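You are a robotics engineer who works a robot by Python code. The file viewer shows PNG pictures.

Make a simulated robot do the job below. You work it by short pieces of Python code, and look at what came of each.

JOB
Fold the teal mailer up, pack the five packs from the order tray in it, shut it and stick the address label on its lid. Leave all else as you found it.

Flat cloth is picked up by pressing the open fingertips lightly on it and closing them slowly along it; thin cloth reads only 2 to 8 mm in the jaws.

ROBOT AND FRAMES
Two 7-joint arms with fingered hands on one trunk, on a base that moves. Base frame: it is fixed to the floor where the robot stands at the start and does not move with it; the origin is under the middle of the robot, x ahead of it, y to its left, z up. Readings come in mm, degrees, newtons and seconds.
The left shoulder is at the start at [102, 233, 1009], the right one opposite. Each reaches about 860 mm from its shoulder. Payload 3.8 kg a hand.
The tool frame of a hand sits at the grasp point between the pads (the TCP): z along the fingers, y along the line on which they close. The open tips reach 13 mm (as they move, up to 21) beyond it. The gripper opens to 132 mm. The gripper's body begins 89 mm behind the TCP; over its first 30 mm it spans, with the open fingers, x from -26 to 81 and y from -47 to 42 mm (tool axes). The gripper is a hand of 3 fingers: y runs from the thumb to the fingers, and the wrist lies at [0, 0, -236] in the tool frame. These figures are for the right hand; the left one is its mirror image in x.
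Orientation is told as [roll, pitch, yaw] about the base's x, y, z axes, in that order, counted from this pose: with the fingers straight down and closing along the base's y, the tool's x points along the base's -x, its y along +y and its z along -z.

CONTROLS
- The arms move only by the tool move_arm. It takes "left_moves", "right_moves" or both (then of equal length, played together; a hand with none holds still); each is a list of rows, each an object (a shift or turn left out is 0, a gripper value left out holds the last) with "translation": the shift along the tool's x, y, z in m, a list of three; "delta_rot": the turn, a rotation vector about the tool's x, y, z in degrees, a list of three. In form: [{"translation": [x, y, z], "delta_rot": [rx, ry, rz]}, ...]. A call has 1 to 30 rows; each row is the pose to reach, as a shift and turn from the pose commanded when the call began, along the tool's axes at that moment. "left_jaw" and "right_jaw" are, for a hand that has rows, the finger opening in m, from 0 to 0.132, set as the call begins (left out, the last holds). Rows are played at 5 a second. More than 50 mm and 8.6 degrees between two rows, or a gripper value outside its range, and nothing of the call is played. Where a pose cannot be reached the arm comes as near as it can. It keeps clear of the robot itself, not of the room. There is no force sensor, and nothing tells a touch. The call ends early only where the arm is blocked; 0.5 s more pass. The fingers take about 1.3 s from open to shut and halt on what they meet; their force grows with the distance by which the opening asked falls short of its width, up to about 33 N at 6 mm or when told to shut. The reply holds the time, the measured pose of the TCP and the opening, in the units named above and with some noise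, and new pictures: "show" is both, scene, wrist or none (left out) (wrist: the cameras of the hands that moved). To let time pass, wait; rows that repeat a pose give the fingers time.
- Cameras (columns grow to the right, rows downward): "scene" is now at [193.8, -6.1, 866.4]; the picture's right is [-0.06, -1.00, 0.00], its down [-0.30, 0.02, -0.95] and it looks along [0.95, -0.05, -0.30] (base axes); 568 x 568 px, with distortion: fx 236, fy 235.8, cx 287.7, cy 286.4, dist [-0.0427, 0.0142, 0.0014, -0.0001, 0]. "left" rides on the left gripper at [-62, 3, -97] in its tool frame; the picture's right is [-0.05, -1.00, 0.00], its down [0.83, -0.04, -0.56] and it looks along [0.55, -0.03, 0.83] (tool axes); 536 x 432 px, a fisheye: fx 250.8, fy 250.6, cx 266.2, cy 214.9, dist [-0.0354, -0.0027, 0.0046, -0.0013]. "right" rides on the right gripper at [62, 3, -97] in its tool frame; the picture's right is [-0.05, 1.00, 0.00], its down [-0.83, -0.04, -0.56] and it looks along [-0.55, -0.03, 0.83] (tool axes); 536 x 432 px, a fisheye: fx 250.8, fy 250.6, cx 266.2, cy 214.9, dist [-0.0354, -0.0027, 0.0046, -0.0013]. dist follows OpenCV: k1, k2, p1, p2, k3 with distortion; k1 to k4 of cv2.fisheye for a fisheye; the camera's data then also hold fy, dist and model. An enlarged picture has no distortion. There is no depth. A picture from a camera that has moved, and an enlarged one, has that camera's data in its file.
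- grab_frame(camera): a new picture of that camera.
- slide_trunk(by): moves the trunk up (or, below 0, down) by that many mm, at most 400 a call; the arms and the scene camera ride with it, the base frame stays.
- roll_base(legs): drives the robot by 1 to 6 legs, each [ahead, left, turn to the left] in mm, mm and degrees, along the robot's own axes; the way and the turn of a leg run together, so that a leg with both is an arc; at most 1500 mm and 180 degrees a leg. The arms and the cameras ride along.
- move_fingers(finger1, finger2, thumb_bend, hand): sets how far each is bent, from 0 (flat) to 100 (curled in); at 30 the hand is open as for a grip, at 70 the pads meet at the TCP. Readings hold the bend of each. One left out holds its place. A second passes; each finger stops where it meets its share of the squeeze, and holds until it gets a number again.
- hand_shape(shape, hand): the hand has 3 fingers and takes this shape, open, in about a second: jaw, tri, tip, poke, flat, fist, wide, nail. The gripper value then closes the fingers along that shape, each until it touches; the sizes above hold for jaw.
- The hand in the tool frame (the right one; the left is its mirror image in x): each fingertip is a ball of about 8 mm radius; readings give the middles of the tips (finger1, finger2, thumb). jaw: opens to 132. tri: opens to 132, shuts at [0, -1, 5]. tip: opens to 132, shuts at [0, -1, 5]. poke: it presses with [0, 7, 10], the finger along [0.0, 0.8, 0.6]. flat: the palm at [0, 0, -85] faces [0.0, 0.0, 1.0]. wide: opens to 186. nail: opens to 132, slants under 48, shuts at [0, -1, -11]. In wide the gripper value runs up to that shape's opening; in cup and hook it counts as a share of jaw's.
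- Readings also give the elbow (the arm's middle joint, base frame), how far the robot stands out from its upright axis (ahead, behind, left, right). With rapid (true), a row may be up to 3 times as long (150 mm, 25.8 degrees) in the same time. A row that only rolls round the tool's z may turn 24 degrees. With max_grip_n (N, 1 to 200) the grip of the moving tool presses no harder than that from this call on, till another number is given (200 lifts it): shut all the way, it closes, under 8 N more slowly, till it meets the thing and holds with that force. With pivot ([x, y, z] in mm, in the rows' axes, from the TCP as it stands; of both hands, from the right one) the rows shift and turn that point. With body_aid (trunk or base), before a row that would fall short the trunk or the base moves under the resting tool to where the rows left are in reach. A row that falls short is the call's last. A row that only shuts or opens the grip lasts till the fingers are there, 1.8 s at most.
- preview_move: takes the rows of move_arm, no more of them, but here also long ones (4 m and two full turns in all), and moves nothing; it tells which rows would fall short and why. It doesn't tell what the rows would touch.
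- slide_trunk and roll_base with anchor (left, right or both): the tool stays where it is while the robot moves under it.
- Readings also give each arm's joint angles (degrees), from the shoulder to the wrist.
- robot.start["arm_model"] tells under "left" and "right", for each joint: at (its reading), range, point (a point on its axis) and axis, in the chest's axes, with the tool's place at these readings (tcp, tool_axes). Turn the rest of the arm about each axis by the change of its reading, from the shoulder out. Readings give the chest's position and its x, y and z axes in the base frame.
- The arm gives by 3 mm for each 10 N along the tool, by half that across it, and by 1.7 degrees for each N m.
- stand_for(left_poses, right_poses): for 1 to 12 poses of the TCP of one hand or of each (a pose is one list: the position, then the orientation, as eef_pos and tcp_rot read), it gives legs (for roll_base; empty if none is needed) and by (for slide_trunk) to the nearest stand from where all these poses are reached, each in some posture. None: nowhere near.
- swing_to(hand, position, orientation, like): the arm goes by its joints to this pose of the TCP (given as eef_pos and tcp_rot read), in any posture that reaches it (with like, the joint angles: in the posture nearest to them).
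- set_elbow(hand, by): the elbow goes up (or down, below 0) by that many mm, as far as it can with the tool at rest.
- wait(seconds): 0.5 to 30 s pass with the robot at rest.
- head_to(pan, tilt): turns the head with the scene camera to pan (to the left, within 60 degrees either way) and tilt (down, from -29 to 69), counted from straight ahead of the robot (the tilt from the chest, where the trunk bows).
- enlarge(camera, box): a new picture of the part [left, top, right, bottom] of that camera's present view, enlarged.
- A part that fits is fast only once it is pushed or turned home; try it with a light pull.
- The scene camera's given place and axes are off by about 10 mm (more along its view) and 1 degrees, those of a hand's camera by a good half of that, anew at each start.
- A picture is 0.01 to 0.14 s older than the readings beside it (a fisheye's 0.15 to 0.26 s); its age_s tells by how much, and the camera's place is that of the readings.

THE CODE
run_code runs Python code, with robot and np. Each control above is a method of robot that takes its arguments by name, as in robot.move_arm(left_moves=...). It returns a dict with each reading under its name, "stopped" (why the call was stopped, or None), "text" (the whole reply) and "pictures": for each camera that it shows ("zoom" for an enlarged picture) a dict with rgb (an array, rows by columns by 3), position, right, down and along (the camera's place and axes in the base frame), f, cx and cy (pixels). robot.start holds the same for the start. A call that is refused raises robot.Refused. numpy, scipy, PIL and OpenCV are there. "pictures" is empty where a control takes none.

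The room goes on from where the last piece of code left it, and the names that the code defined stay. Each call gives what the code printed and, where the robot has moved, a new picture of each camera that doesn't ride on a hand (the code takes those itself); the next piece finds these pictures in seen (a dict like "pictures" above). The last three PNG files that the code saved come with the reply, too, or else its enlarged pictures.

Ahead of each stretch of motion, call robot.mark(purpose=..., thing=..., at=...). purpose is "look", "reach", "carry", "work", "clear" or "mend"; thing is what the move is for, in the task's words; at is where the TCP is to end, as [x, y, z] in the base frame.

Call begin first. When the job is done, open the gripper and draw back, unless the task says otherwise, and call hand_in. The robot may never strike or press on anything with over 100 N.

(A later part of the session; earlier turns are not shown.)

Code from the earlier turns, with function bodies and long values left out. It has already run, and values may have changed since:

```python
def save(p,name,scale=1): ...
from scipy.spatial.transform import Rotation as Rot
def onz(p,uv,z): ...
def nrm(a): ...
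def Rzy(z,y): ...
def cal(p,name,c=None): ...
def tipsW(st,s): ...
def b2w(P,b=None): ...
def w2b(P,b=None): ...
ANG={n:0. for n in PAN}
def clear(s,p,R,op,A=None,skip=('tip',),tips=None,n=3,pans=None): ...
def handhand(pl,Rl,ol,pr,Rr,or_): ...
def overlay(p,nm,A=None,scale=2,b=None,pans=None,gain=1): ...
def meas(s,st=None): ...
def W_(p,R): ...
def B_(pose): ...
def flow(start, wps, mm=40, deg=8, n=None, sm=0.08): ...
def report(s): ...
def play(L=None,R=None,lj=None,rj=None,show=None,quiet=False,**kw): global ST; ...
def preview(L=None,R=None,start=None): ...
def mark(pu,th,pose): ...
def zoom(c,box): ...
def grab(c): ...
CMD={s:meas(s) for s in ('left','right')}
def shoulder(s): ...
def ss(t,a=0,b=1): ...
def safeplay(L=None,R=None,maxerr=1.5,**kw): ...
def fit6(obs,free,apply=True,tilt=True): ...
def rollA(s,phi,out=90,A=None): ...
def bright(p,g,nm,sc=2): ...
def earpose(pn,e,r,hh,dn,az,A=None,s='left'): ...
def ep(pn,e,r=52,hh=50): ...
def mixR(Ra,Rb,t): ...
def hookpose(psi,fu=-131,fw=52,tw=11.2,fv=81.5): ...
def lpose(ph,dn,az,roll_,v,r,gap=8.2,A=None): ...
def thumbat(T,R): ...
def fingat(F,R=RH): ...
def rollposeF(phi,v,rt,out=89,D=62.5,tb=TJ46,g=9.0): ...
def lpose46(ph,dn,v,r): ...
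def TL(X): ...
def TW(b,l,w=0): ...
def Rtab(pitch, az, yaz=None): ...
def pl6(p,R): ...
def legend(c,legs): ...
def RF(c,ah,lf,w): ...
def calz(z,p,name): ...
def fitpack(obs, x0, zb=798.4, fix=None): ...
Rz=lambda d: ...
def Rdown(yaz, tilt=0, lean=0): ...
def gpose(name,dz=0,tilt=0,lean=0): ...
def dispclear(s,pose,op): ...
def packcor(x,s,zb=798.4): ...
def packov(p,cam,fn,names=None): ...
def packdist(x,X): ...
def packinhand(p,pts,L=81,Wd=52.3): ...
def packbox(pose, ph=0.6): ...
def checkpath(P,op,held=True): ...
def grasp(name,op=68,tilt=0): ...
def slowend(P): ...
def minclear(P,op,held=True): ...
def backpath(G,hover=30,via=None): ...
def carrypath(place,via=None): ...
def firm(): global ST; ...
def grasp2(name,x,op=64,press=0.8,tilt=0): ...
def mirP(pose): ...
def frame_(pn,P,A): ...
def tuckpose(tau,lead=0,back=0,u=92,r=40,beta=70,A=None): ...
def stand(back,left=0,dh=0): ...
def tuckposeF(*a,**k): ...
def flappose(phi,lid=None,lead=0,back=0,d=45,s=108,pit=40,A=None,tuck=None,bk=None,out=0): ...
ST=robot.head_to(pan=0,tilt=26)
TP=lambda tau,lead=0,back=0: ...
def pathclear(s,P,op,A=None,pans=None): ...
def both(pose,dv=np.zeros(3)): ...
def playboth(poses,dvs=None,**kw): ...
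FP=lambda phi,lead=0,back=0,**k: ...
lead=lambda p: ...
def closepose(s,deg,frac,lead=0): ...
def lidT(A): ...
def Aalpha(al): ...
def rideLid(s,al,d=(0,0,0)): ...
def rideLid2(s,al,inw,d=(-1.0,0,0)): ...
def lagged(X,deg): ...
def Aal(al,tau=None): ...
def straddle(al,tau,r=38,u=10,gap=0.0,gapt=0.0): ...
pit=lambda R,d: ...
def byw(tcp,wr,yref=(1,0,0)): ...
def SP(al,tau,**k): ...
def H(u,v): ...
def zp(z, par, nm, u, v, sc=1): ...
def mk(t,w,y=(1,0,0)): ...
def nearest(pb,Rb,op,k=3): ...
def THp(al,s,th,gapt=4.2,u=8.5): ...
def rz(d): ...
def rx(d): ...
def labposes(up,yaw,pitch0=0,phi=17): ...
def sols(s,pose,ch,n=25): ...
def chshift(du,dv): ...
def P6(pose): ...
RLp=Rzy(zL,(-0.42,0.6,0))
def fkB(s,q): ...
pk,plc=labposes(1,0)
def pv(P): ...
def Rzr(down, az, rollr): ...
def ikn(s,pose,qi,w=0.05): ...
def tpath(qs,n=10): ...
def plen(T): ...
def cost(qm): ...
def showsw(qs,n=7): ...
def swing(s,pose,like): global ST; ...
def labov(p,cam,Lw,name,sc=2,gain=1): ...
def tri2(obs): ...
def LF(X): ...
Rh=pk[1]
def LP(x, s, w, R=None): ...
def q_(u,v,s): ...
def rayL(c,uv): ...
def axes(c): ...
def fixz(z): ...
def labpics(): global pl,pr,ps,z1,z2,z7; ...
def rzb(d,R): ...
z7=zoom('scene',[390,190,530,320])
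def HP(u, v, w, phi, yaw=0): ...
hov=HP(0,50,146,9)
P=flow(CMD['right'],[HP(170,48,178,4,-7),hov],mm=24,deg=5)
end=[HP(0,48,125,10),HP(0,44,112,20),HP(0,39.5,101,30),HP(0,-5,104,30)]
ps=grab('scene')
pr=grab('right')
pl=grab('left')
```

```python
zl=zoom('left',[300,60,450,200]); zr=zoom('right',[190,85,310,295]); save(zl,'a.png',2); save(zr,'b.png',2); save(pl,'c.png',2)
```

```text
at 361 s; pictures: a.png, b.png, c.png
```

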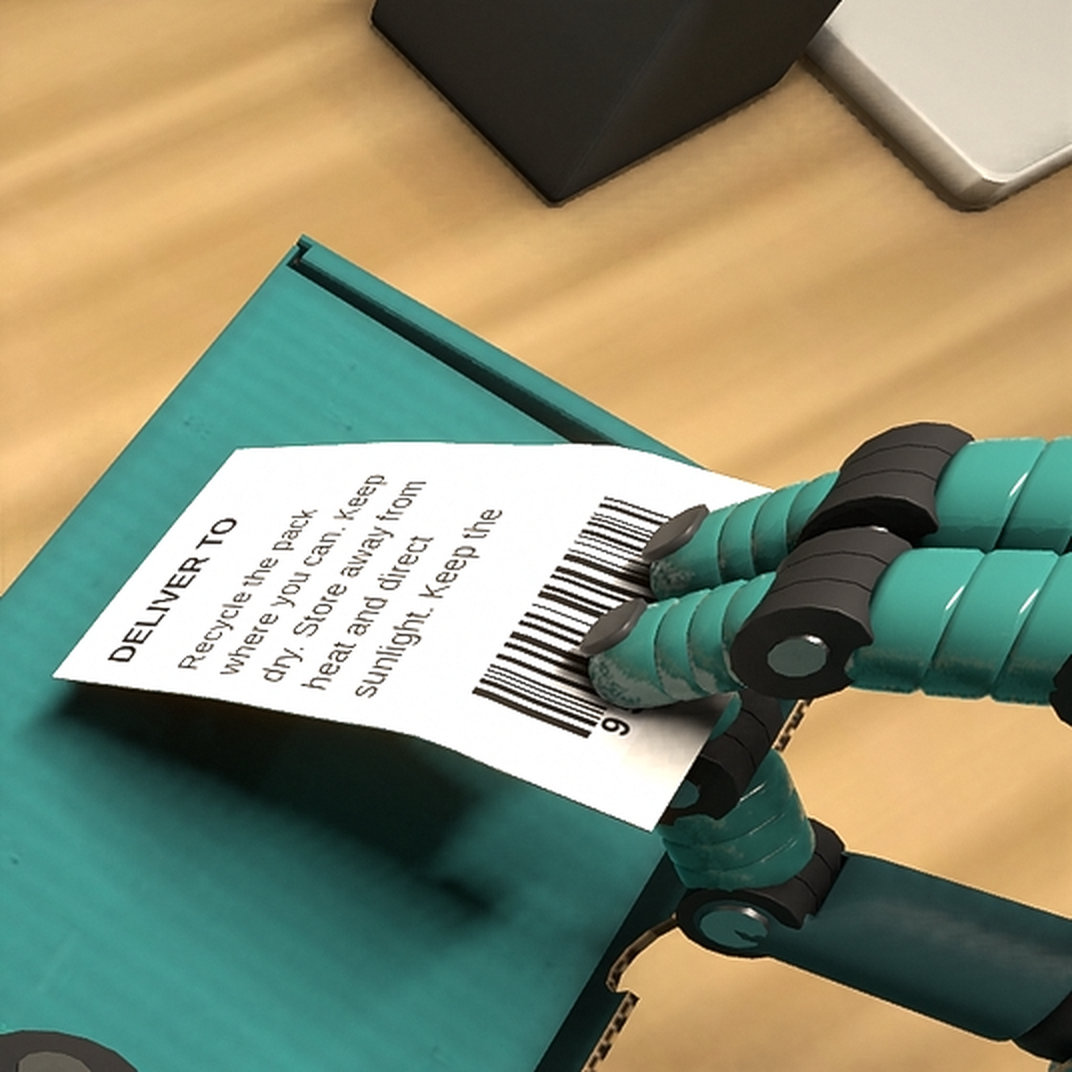

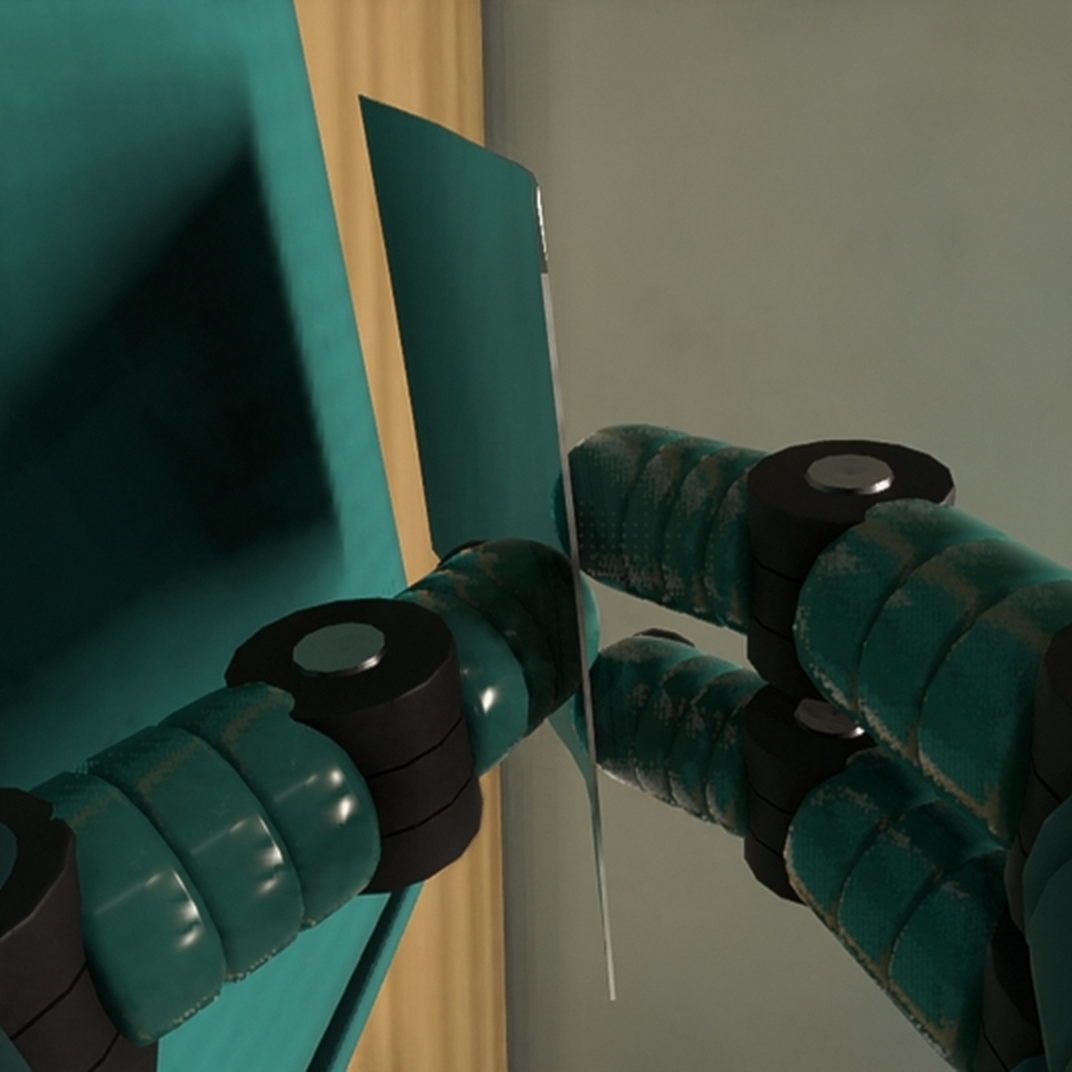

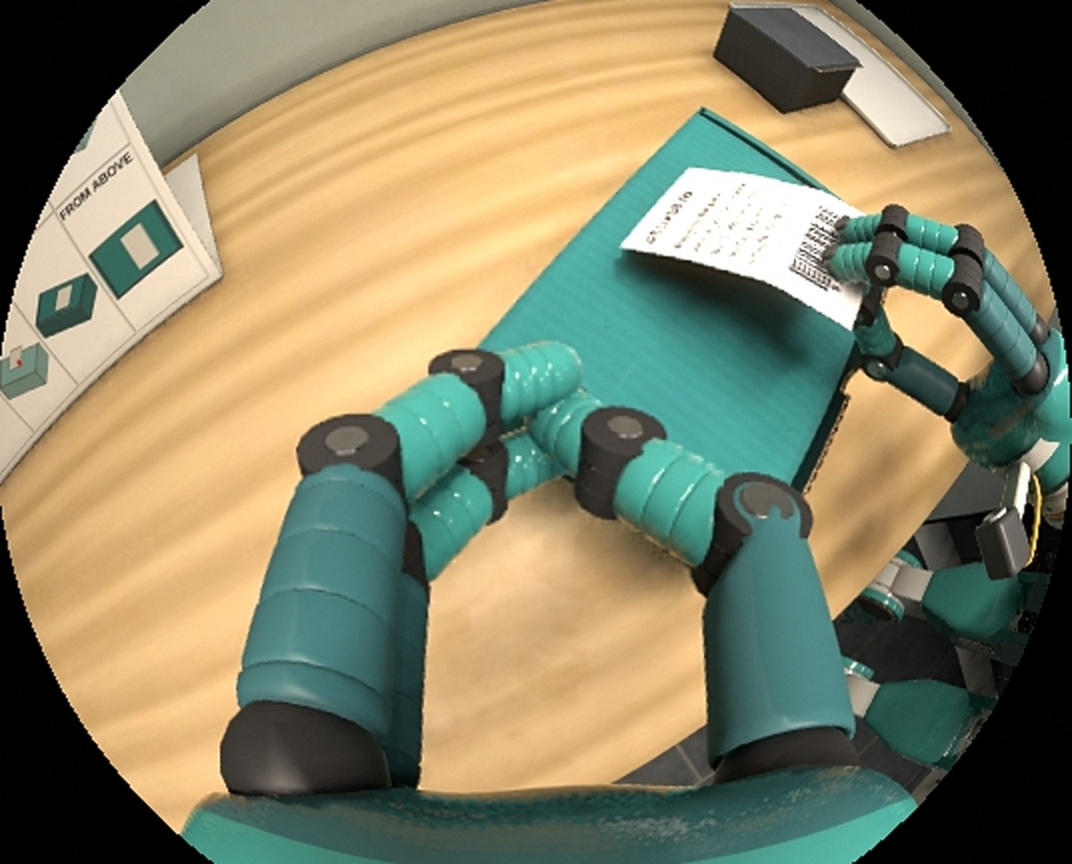

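```python
cl=calz(zl,pl,'left'); cr=calz(zr,pr,'right')
pts={}
for nm,a,b in [('far-left',(53,677),(359,95)),('k2',(240,693),(445,127)),('k1',(415,735),(538,182)),('near-left',(652,831),(545,273))]:
    X,e=tri2([(cl,q_(*a,2)),(cr,q_(*b,2))]); pts[nm]=w2b(X); print(nm,w2b(X).round(1),e)
def rayB(c,uv):
    d=nrm(np.array(c['along'])+(uv[0]-c['cx'])/c['f']*np.array(c['right'])+(uv[1]-c['cy'])/c['f']*np.array(c['down'])); o=np.array(c['position']); return w2b(o),w2b(o+d)-w2b(o)
def atw(c,uv,w):
    o,d=rayB(c,uv); return o+d*(w-o[2])/d[2]
print('far-right',atw(cl,q_(238,449,2),pts['far-left'][2]).round(1),'k1 right',atw(cl,q_(622,446,2),pts['k1'][2]).round(1))
o,d=rayB(cr,q_(613,998,2)); print('near-right',(o+d*(pts['near-left'][1]-o[1])/d[1]).round(1))
print('lid back right',atw(cl,q_(288,263,2),79.5).round(1))
cL=cal(pl,'left')
for uv,w in [((889,254),75.5),((700,114),79.5),((484,348),79.5),((795,478),75.5),((848,384),77)]: print(w2b(onz(cL,H(*uv),796.4+w)).round(1))
ks=['near-left','k1','k2','far-left']
for a,b in zip(ks[:-1],ks[1:]):
    d=pts[b]-pts[a]; print(np.linalg.norm(d).round(1),np.degrees(np.arctan2(d[2],d[1])).round(1))
```

```text
far-left [-38.7 136.4  98.4] [2.0, 2.0]
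k2 [-37.7 101.4 122.5] [3.0, 3.0]
k1 [-37.4  73.1 139. ] [1.6, 1.6]
near-left [-37.5  36.4 148.1] [2.2, 2.2]
far-right [ 38.8 136.9  98.4] k1 right [ 40.7  72.3 139. ]
near-right [ 35.2  36.4 146.3]
lid back right [117.6 162.1  79.5]
[[121.7  -0.9  75.5]]
[[117.4 161.6  79.5]]
[[-111.2  160.2   79.5]]
[[-67.8   0.6  75.5]]
[[-0.9 -3.8 77. ]]
37.8 -13.9
32.7 -30.2
42.5 -34.6
at 361 s; pictures: none, as the robot has not moved
```

```python
lay=[HP(1,52.2,127.5,9),HP(1,48.5,121,14),HP(1,45,114.5,20),HP(1,43.3,108,27),HP(1,43.5,102.5,33)]
PRr=flow(CMD['right'],lay,n=12)
pLm,RLm=B_(meas('left')); f2=RLm.T@(w2b(np.array(tipsW(ST,'left')))[1]-pLm); print(f2.round(1))
oL=pLm-B_(CMD['left'])[0]; print(oL.round(1))
def lidw(v): return 79.5-(163-v)*np.sin(np.radians(1.7))
def LPr(u,v,hgt,R=None):
    R=RLp if R is None else R
    return W_(np.array([u,v,lidw(v)+hgt])-R@f2-oL,R)
PLl=flow(CMD['left'],[LPr(-60,122,70),LPr(-3,121,36)],n=12)
for a,b in zip(PLl,PRr):
    pa,Ra=B_(a); pb,Rb=B_(b); print((pa+oL).round(),pb.round(),clear('right',pb,Rb,-3,ANG,skip=(),n=1),handhand(pa+oL,Ra,0,pb,Rb,0))
pa,Ra=B_(LPr(0,120,7)); print(handhand(pa+oL,Ra,0,pb,Rb,0),clear('left',pa+oL,Ra,0,ANG,skip=('tip',),n=2))
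preview(L=PLl+[LPr(0,120,7)],R=PRr+[PRr[-1]])
```

```text
[11.5  1.1  4.5]
[-4.3 -1.6  1.3]
[-132.  107.  174.] [  1.  46. 136.] [(20.2, 'front', 'thm')] (108.5, 'thtip', 'f1tip')
[-119.  110.  172.] [  1.  46. 126.] [(12.1, 'front', 'thm')] (100.8, 'thtip', 'f1tip')
[-106.  112.  169.] [  1.  44. 123.] [(10.6, 'front', 'thm')] (92.2, 'thd', 'f1tip')
[-94. 115. 167.] [  1.  43. 121.] [(9.9, 'front', 'thm')] (83.6, 'thm', 'f1m')
[-81. 118. 164.] [  1.  42. 119.] [(9.7, 'front', 'thm')] (74.9, 'thm', 'f1m')
[-68. 121. 162.] [  1.  41. 117.] [(9.6, 'front', 'thm')] (66.8, 'thm', 'f1m')
[-56. 123. 159.] [  1.  40. 115.] [(9.7, 'front', 'thm')] (58.5, 'thm', 'f1m')
[-44. 123. 153.] [  1.  39. 113.] [(10.0, 'front', 'thm')] (49.4, 'thm', 'f1m')
[-33. 123. 146.] [  1.  39. 111.] [(10.3, 'front', 'thm')] (40.6, 'thm', 'f1m')
[-21. 123. 139.] [  1.  39. 109.] [(10.0, 'front', 'thm')] (33.2, 'thm', 'f1m')
[-10. 123. 133.] [  1.  39. 107.] [(9.8, 'front', 'thm')] (27.7, 'thm', 'f1m')
[  1. 123. 126.] [  1.  39. 105.] [(9.6, 'front', 'thm')] (23.3, 'thp', 'f1m')
(11.3, 'thp', 'f1d') [(3.0, 'lid', 'f2d'), (27.7, 'back', 'f2d')]
every row is in reach
left fingertips at the last pose, as now bent (base frame): [[735.0, -46.0, 901.0], [725.0, -34.0, 883.0], [727.0, -42.0, 893.0]]
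right fingertips at the last pose, as now bent (base frame): [[653.0, -27.0, 905.0], [653.0, -51.0, 905.0], [644.0, -39.0, 895.0]]
at 361 s; pictures: scene
```

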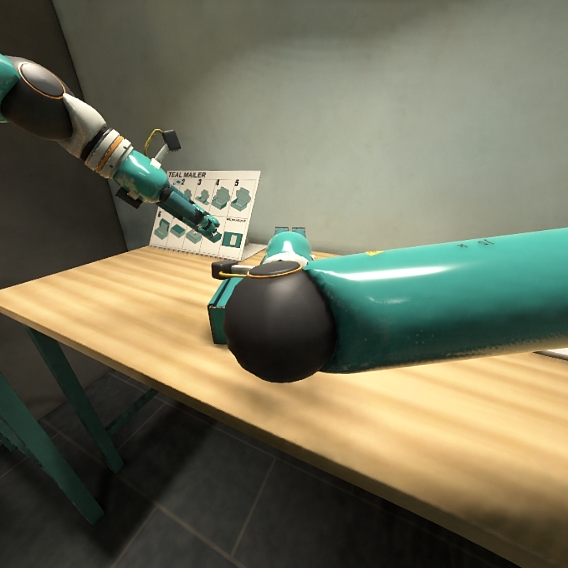

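```python
pb,Rb=B_(lay[-1]); pbo=pb+Rb[:,1]*8
tipsL=(w2b(np.array(tipsW(ST,'left')))-pLm)@RLm; print(tipsL.round(1))
for z_ in [(0.62,0.25,-0.74),(0.55,0.25,-0.8),(0.5,0.33,-0.8)]:
    z_=nrm(np.array(z_)); y0=nrm(np.cross([0,0,1.],z_))
    for rl in (-60,-30,0,20,40,60,90):
        R=Rzy(z_,y0)@Rot.from_euler('z',rl,degrees=True).as_matrix()
        lo=tipsL@R.T; i=np.argmin(lo[:,2]); p=np.array([-8,123,lidw(123)+9])-lo[i]
        wr=p-236*z_
        print(z_.round(2),rl,'y',R[:,1].round(2),'tip',i,lo[:,2].round(1),handhand(p,R,0,pbo,Rb,16),clear('left',p,R,-3,ANG,skip=('tip',),n=1),np.linalg.norm(wr-shoulder('left')).round())
```

```text
[[-12.    2.3   2.8]
 [ 11.5   1.1   4.5]
 [ -0.4  -2.4   2.6]]
[ 0.62  0.25 -0.74] -60 y [-0.78  0.22 -0.58] tip 1 [ 0.6 -7.8 -0.4] (42.9, 'thp', 'f1tip') [(-1.7, 'lid', 'f2d')] 603.0
[ 0.62  0.25 -0.74] -30 y [-0.67  0.66 -0.34] tip 1 [  4.1 -10.4  -0.9] (23.4, 'thm', 'f1tip') [(1.2, 'lid', 'f2d')] 600.0
[ 0.62  0.25 -0.74] 0 y [-0.37  0.93  0.  ] tip 1 [  6.  -11.   -1.7] (5.7, 'thm', 'f1tip') [(5.5, 'lid', 'f2d')] 595.0
[ 0.62  0.25 -0.74] 20 y [-0.12  0.97  0.23] tip 1 [  6.  -10.3  -2.2] (3.2, 'thm', 'f1tip') [(8.5, 'lid', 'f2d')] 591.0
[ 0.62  0.25 -0.74] 40 y [0.16 0.89 0.43] tip 1 [ 5.1 -8.8 -2.8] (11.8, 'thm', 'f1tip') [(5.9, 'lid', 'thd')] 588.0
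[ 0.62  0.25 -0.74] 60 y [0.41 0.7  0.58] tip 1 [ 3.3 -6.6 -3.2] (8.0, 'cam', 'f1m') [(1.6, 'lid', 'thd')] 586.0
[ 0.62  0.25 -0.74] 90 y [0.69 0.28 0.67] tip 2 [-0.5 -2.6 -3.5] (10.1, 'cam', 'f1m') [(-3.1, 'lid', 'thd')] 595.0
[ 0.55  0.25 -0.8 ] -60 y [-0.84  0.17 -0.52] tip 1 [ 0.2 -7.6 -0.7] (45.0, 'thp', 'f1tip') [(-0.5, 'lid', 'f2d')] 603.0
[ 0.55  0.25 -0.8 ] -30 y [-0.72  0.62 -0.3 ] tip 1 [ 3.3 -9.9 -1.1] (26.4, 'thm', 'f1tip') [(2.2, 'lid', 'f2d')] 600.0
[ 0.55  0.25 -0.8 ] 0 y [-0.41  0.91  0.  ] tip 1 [  5.  -10.5  -1.8] (7.3, 'thm', 'f1tip') [(6.0, 'lid', 'f2d')] 596.0
[ 0.55  0.25 -0.8 ] 20 y [-0.14  0.97  0.21] tip 1 [ 5.  -9.9 -2.3] (1.4, 'thm', 'f1tip') [(8.7, 'lid', 'f2d')] 592.0
[ 0.55  0.25 -0.8 ] 40 y [0.15 0.91 0.39] tip 1 [ 4.2 -8.5 -2.8] (7.5, 'thm', 'f1tip') [(6.4, 'lid', 'thd')] 589.0
[ 0.55  0.25 -0.8 ] 60 y [0.42 0.74 0.52] tip 1 [ 2.6 -6.5 -3.2] (10.6, 'cam', 'f1m') [(2.5, 'lid', 'thd')] 586.0
[ 0.55  0.25 -0.8 ] 90 y [0.73 0.33 0.6 ] tip 2 [-0.8 -2.9 -3.5] (1.2, 'cam', 'f1m') [(-2.0, 'lid', 'thd')] 595.0
[ 0.5   0.33 -0.8 ] -60 y [-0.85  0.04 -0.52] tip 1 [ 0.2 -7.6 -0.7] (39.2, 'palm', 'f1m') [(-0.3, 'lid', 'f2d')] 586.0
[ 0.5   0.33 -0.8 ] -30 y [-0.81  0.5  -0.3 ] tip 1 [ 3.3 -9.9 -1.2] (27.4, 'thp', 'f1d') [(2.3, 'lid', 'f2d')] 584.0
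[ 0.5   0.33 -0.8 ] 0 y [-0.55  0.83  0.  ] tip 1 [  5.  -10.5  -1.8] (8.5, 'thp', 'f1tip') [(6.0, 'lid', 'f2d')] 580.0
[ 0.5   0.33 -0.8 ] 20 y [-0.29  0.94  0.21] tip 1 [ 5.  -9.9 -2.3] (-0.9, 'thp', 'f1tip') [(8.7, 'lid', 'f2d')] 577.0
[ 0.5   0.33 -0.8 ] 40 y [0.01 0.92 0.39] tip 1 [ 4.2 -8.5 -2.8] (-0.1, 'thp', 'f1tip') [(6.4, 'lid', 'thd')] 574.0
[ 0.5   0.33 -0.8 ] 60 y [0.3  0.8  0.52] tip 1 [ 2.5 -6.5 -3.2] (10.2, 'thp', 'f1tip') [(2.6, 'lid', 'thd')] 571.0
[ 0.5   0.33 -0.8 ] 90 y [0.67 0.44 0.6 ] tip 2 [-0.9 -2.9 -3.5] (-11.5, 'cam', 'f1m') [(-1.9, 'lid', 'thd')] 578.0
at 361 s; pictures: none, as the robot has not moved
```

```python
z_=nrm(np.array([0.5,0.3,-0.81])); RLq=Rzy(z_,nrm(np.cross([0,0,1.],z_)))@Rot.from_euler('z',-15,degrees=True).as_matrix()
PLl=flow(CMD['left'],[LPr(-70,124,72,mixR(RLp,RLq,0.6)),LPr(-14,124,34,RLq)],n=12)
print(min(handhand(B_(a)[0]+oL,B_(a)[1],0,*B_(b),0)[0] for a,b in zip(PLl,PRr)))
pa,Ra=B_(LPr(-12,123,7,RLq)); print(handhand(pa+oL,Ra,0,pbo,Rb,16),clear('left',pa+oL,Ra,-3,ANG,skip=('tip',),n=2))
preview(L=PLl+[LPr(-12,123,7,RLq)],R=PRr+[PRr[-1]])
mark('carry','address label',PRr[-1])
play(L=PLl,R=PRr)
pr=grab('right'); pl=grab('left')
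overlay(pr,'right',ANG).save('a.png'); save(pl,'b.png',2)
TGT=b2w(np.array([[-38.3+1,138.7,lidw(138.7)],[38.3+1,138.7,lidw(138.7)],[38.3+1,25.3,lidw(25.3)],[-38.3+1,25.3,lidw(25.3)]]))
labov(pl,'left',TGT,'b.png'); labov(pr,'right',TGT,'a.png')
```

```text
40.9
(16.9, 'thp', 'f1tip') [(2.2, 'lid', 'f2d'), (21.5, 'back', 'f1d')]
every row is in reach
left fingertips at the last pose, as now bent (base frame): [[744.0, -34.0, 897.0], [728.0, -22.0, 883.0], [733.0, -30.0, 892.0]]
right fingertips at the last pose, as now bent (base frame): [[653.0, -27.0, 905.0], [653.0, -51.0, 905.0], [644.0, -39.0, 895.0]]
  left tcp [-10.2 128.  124.5] off [-5.2 -2.6  3.1] rot off [ 0.1 -0.1  0. ] grip 0.0 q [97, 36, -96, 62, -59, 38, -104] tips [[-3.9, 138.0, 128.7], [-14.9, 123.0, 114.2], [-7.1, 127.3, 123.0]]
  right tcp [ -0.5  39.9 105.8] off [-1.5  0.6  0.6] rot off [ 0.1 -0.2  0.2] grip 0.0 q [70, 26, -72, 101, 7, -89, 89] tips [[-12.4, 47.4, 109.5], [11.6, 47.7, 109.2], [-0.7, 40.2, 99.6]]
at 364 s; pictures: scene, b.png, a.png
```

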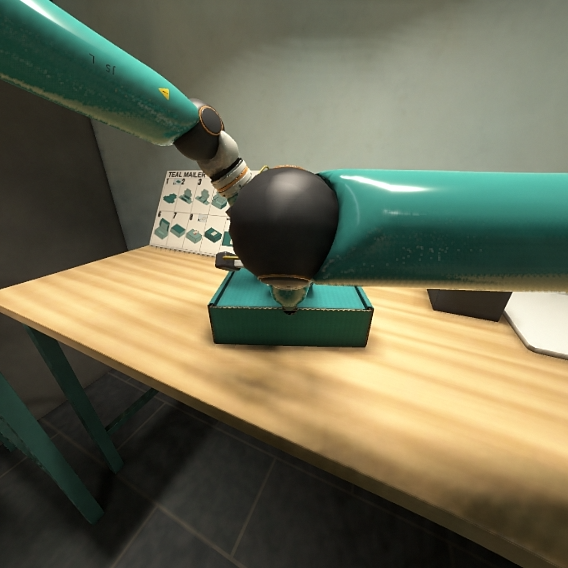

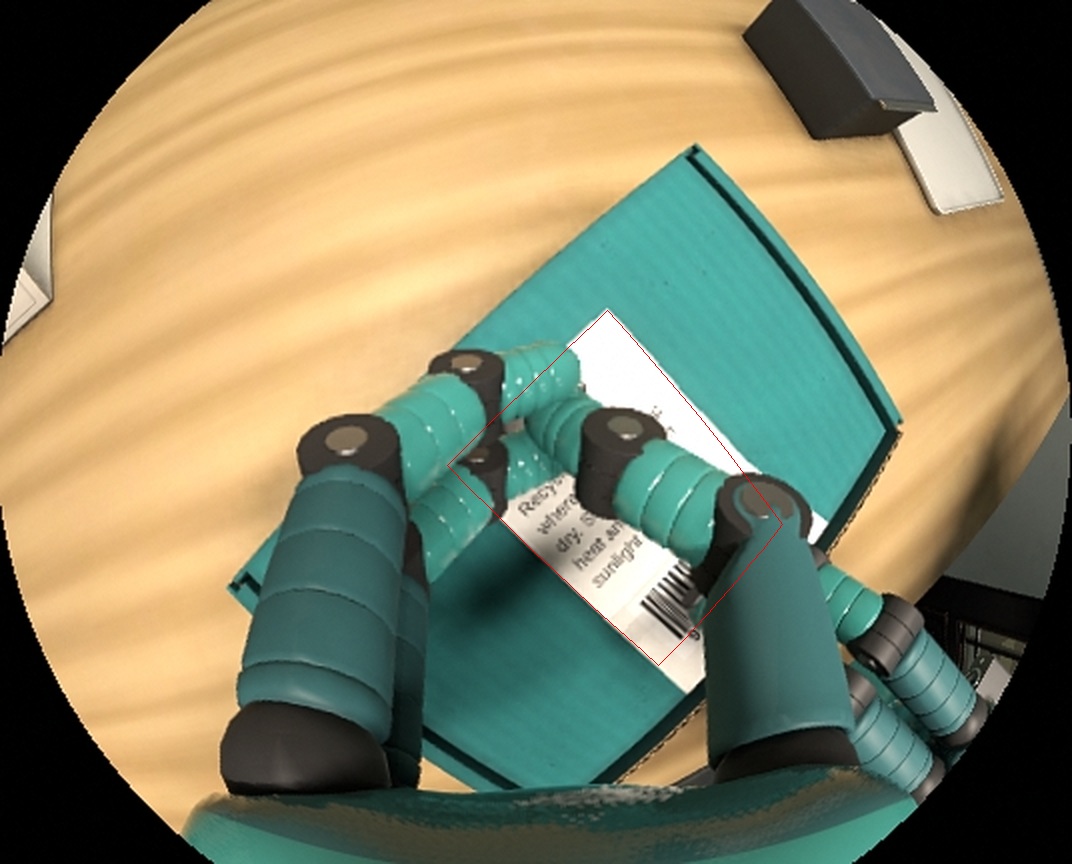

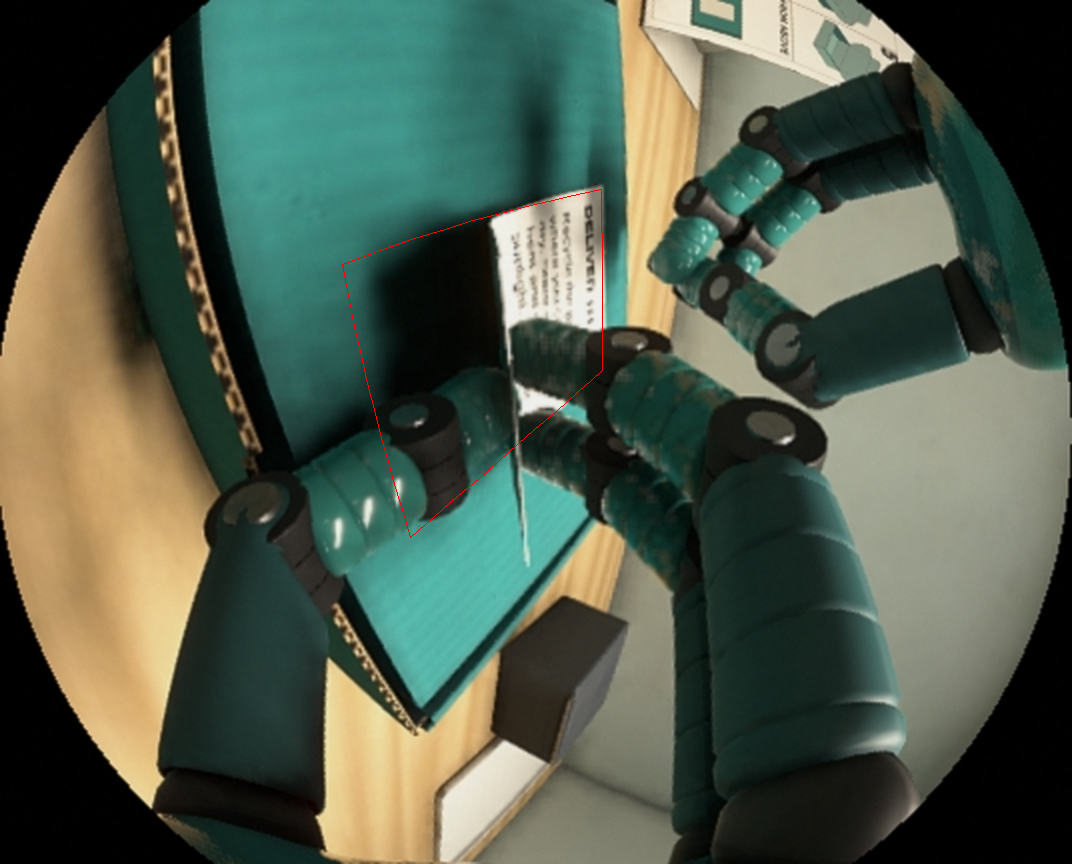

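```python
P=[LPr(-12,123,hh,RLq) for hh in (24,15,10,7,5)]
mark('work','address label',P[-1])
play(L=P); report('right')
pr=grab('right'); pl=grab('left')
labov(pl,'left',TGT,'b.png'); zr=zoom('right',[220,70,370,220]); bright(zr,1.3,'a.png',2)
print(((w2b(np.array(tipsW(ST,'left')))-B_(meas('left'))[0])@B_(meas('left'))[1]).round(1),ST['left_bend'])
```

```text
left tcp [-10.2 129.5  99.7] off [-7.1 -0.1  7.4] rot off [ 0.2 -0.3  0. ] grip 0.0 q [95, 34, -97, 59, -57, 36, -106] tips [[-3.9, 139.5, 103.9], [-15.5, 123.1, 90.9], [-7.0, 128.8, 98.2]]
  right tcp [  1.8  39.4 105.2] off [ 0.8  0.1 -0. ] rot off [ 0.1 -0.2  0.2] grip 0.0 q [69, 26, -72, 101, 7, -88, 89] tips [[-10.1, 46.8, 108.9], [13.9, 47.1, 108.6], [1.6, 39.6, 99.0]]
[[-12.    2.3   2.8]
 [ 11.9   0.3   2.4]
 [ -0.4  -2.4   2.6]] [73.0, 74.0, 72.0]
at 365 s; pictures: scene, b.png, a.png
```

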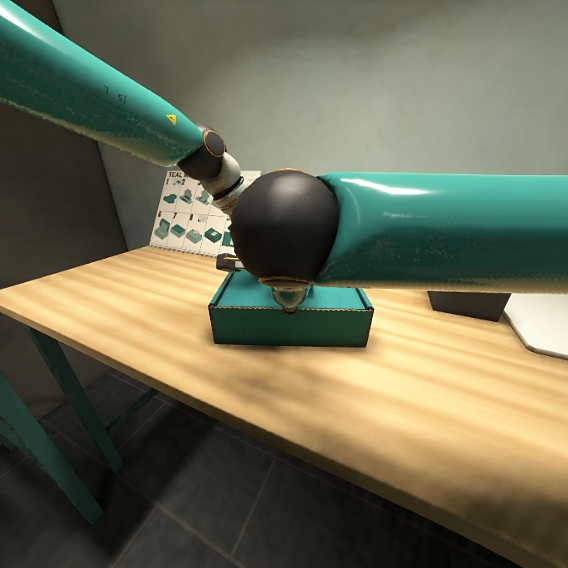

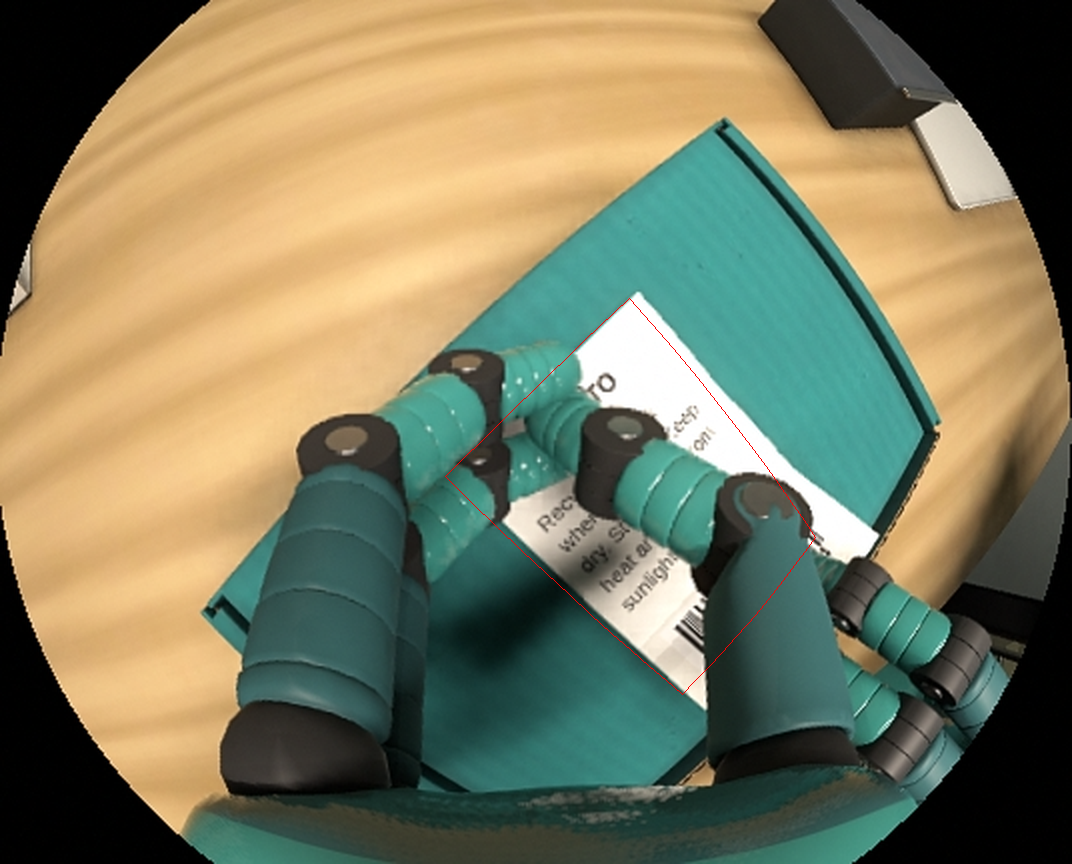

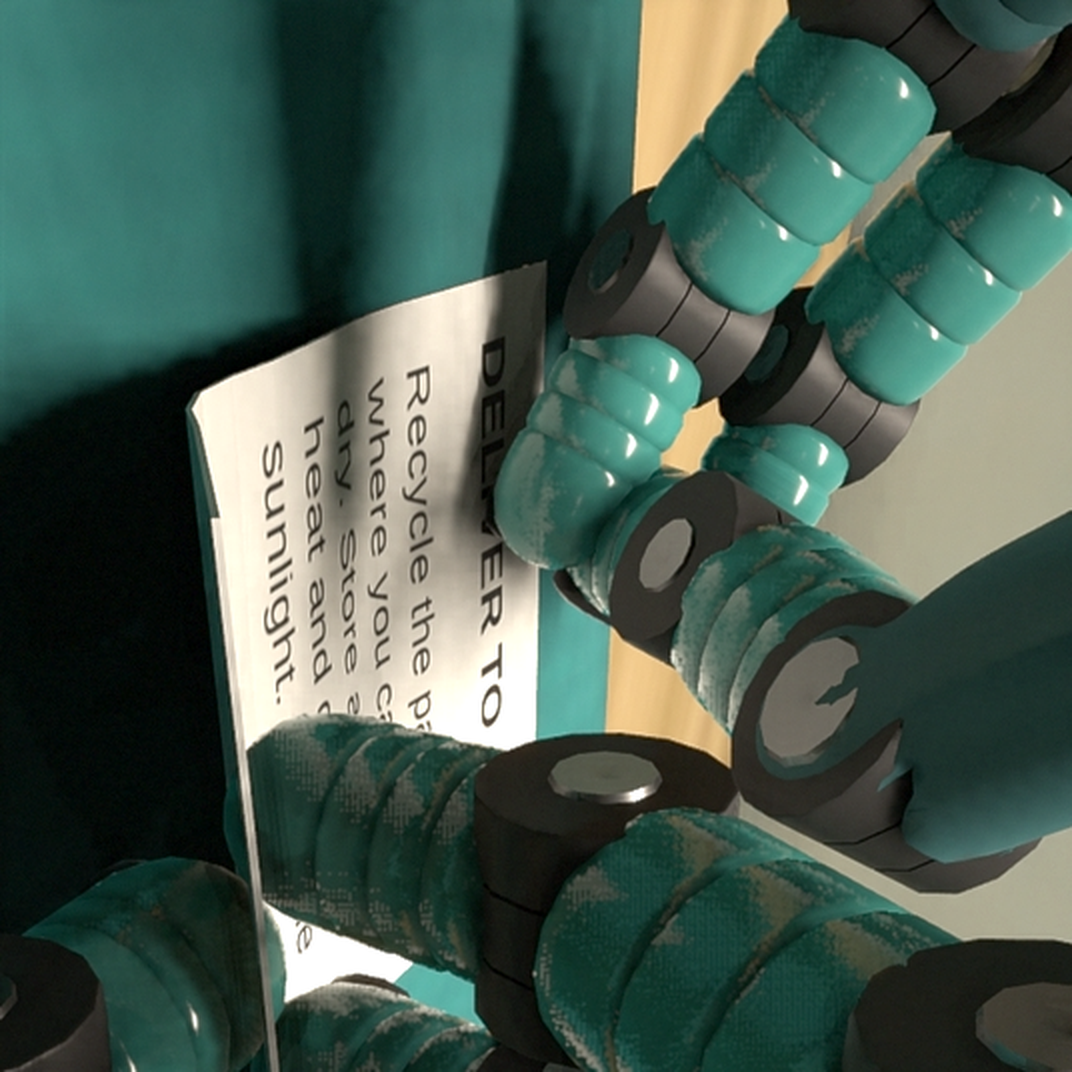

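```python
o0=HP(1,44.5,105,33)
P=flow(o0,[HP(1,25,104.5,33),HP(1,8,106,33),HP(10,-12,118,31)],mm=9,deg=4); print(len(P)); preview(R=[o0]+P)
for p in [o0]+P: print(clear('right',*B_(p),10,ANG,skip=(),n=1),end=' ')
mark('clear','address label',P[-1])
play(R=[o0,o0],rj=10)
play(R=P); report('left')
pr=grab('right'); pl=grab('left')
labov(pl,'left',TGT,'b.png'); labov(pr,'right',TGT,'a.png')
```

```text
7
every row is in reach
right fingertips at the last pose, as now bent (base frame): [[597.0, -38.0, 920.0], [598.0, -62.0, 920.0], [589.0, -50.0, 910.0]]
[(8.8, 'lid', 'thtip')] [(8.6, 'front', 'thm')] [(8.8, 'lid', 'thtip')] [(9.2, 'front', 'thd')] [(9.6, 'front', 'thd')] [(12.7, 'front', 'thtip')] [(17.3, 'front', 'thtip')] [(22.9, 'front', 'thtip')]   right tcp [  2.4  41.3 107.1] off [ 1.4  1.  -0.6] rot off [ 0.1 -0.2  0.2] grip 6.7 q [70, 26, -72, 101, 7, -89, 89] tips [[-10.8, 51.2, 112.8], [14.1, 51.1, 113.9], [3.1, 38.8, 95.8]]
  right tcp [ 11.1 -17.1 121.2] off [ 1.1 -0.8  0.6] rot off [-0.3  0.1  0.3] grip 9.5 q [67, 27, -74, 114, 3, -99, 92] tips [[-1.0, -6.9, 129.1], [23.8, -7.0, 129.0], [11.3, -20.8, 108.7]]
  left tcp [ -8.5 128.6  98.9] off [-5.5 -1.   6.6] rot off [ 0.2 -0.3  0. ] grip 0.0 q [95, 34, -97, 59, -57, 36, -106] tips [[-2.2, 138.6, 103.1], [-13.2, 121.8, 89.5], [-5.3, 127.9, 97.4]]
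at 368 s; pictures: scene, b.png, a.png
```

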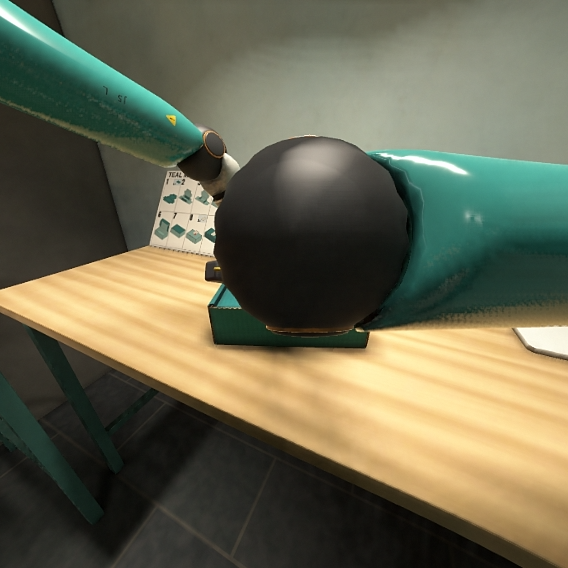

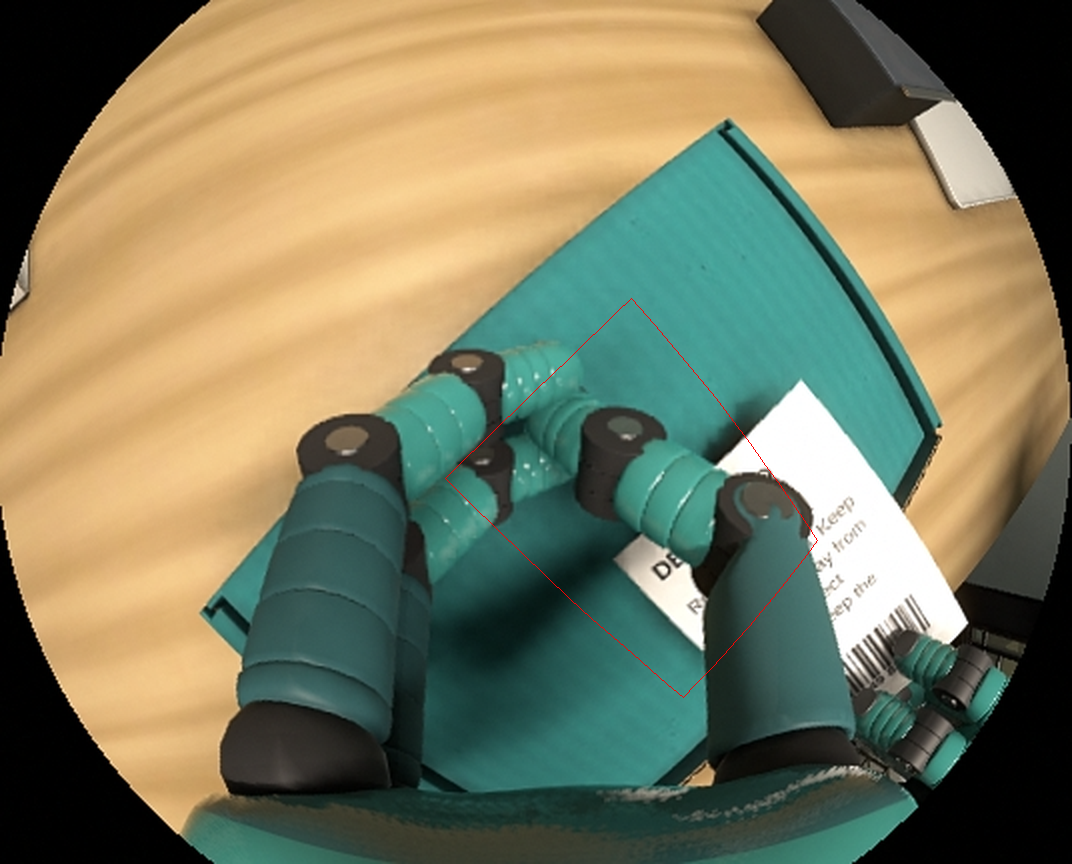

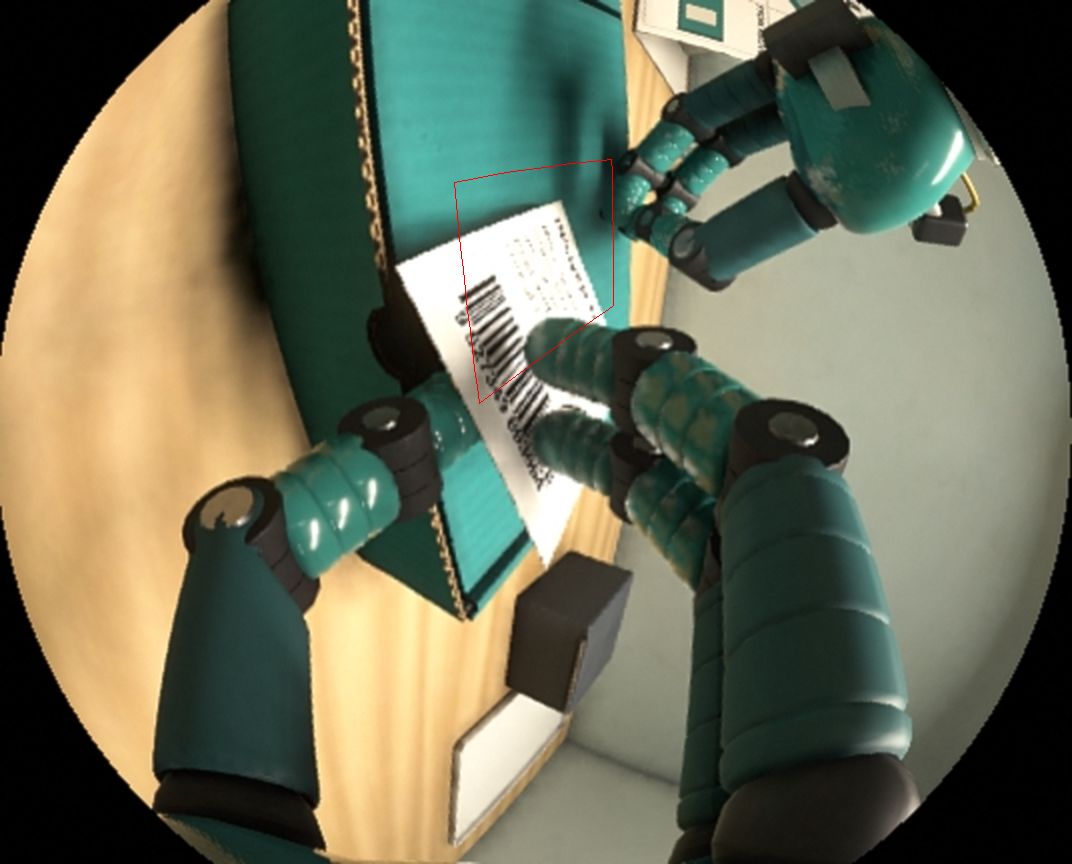

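```python
zr=zoom('right',[170,80,340,300]); bright(zr,1.2,'a.png',2); zl=zoom('left',[330,220,500,400]); save(zl,'b.png',2); zr2=zoom('right',[270,60,380,170]); bright(zr2,1.5,'c.png',2)
print(ST['right_bend'],ST['right_fingertips'])
```

```text
[68.0, 68.0, 67.0] [[12.1, 12.1, 4.7], [-12.7, 11.9, 4.5], [-0.2, -12.6, 3.4]]
at 368 s; pictures: a.png, b.png, c.png
```

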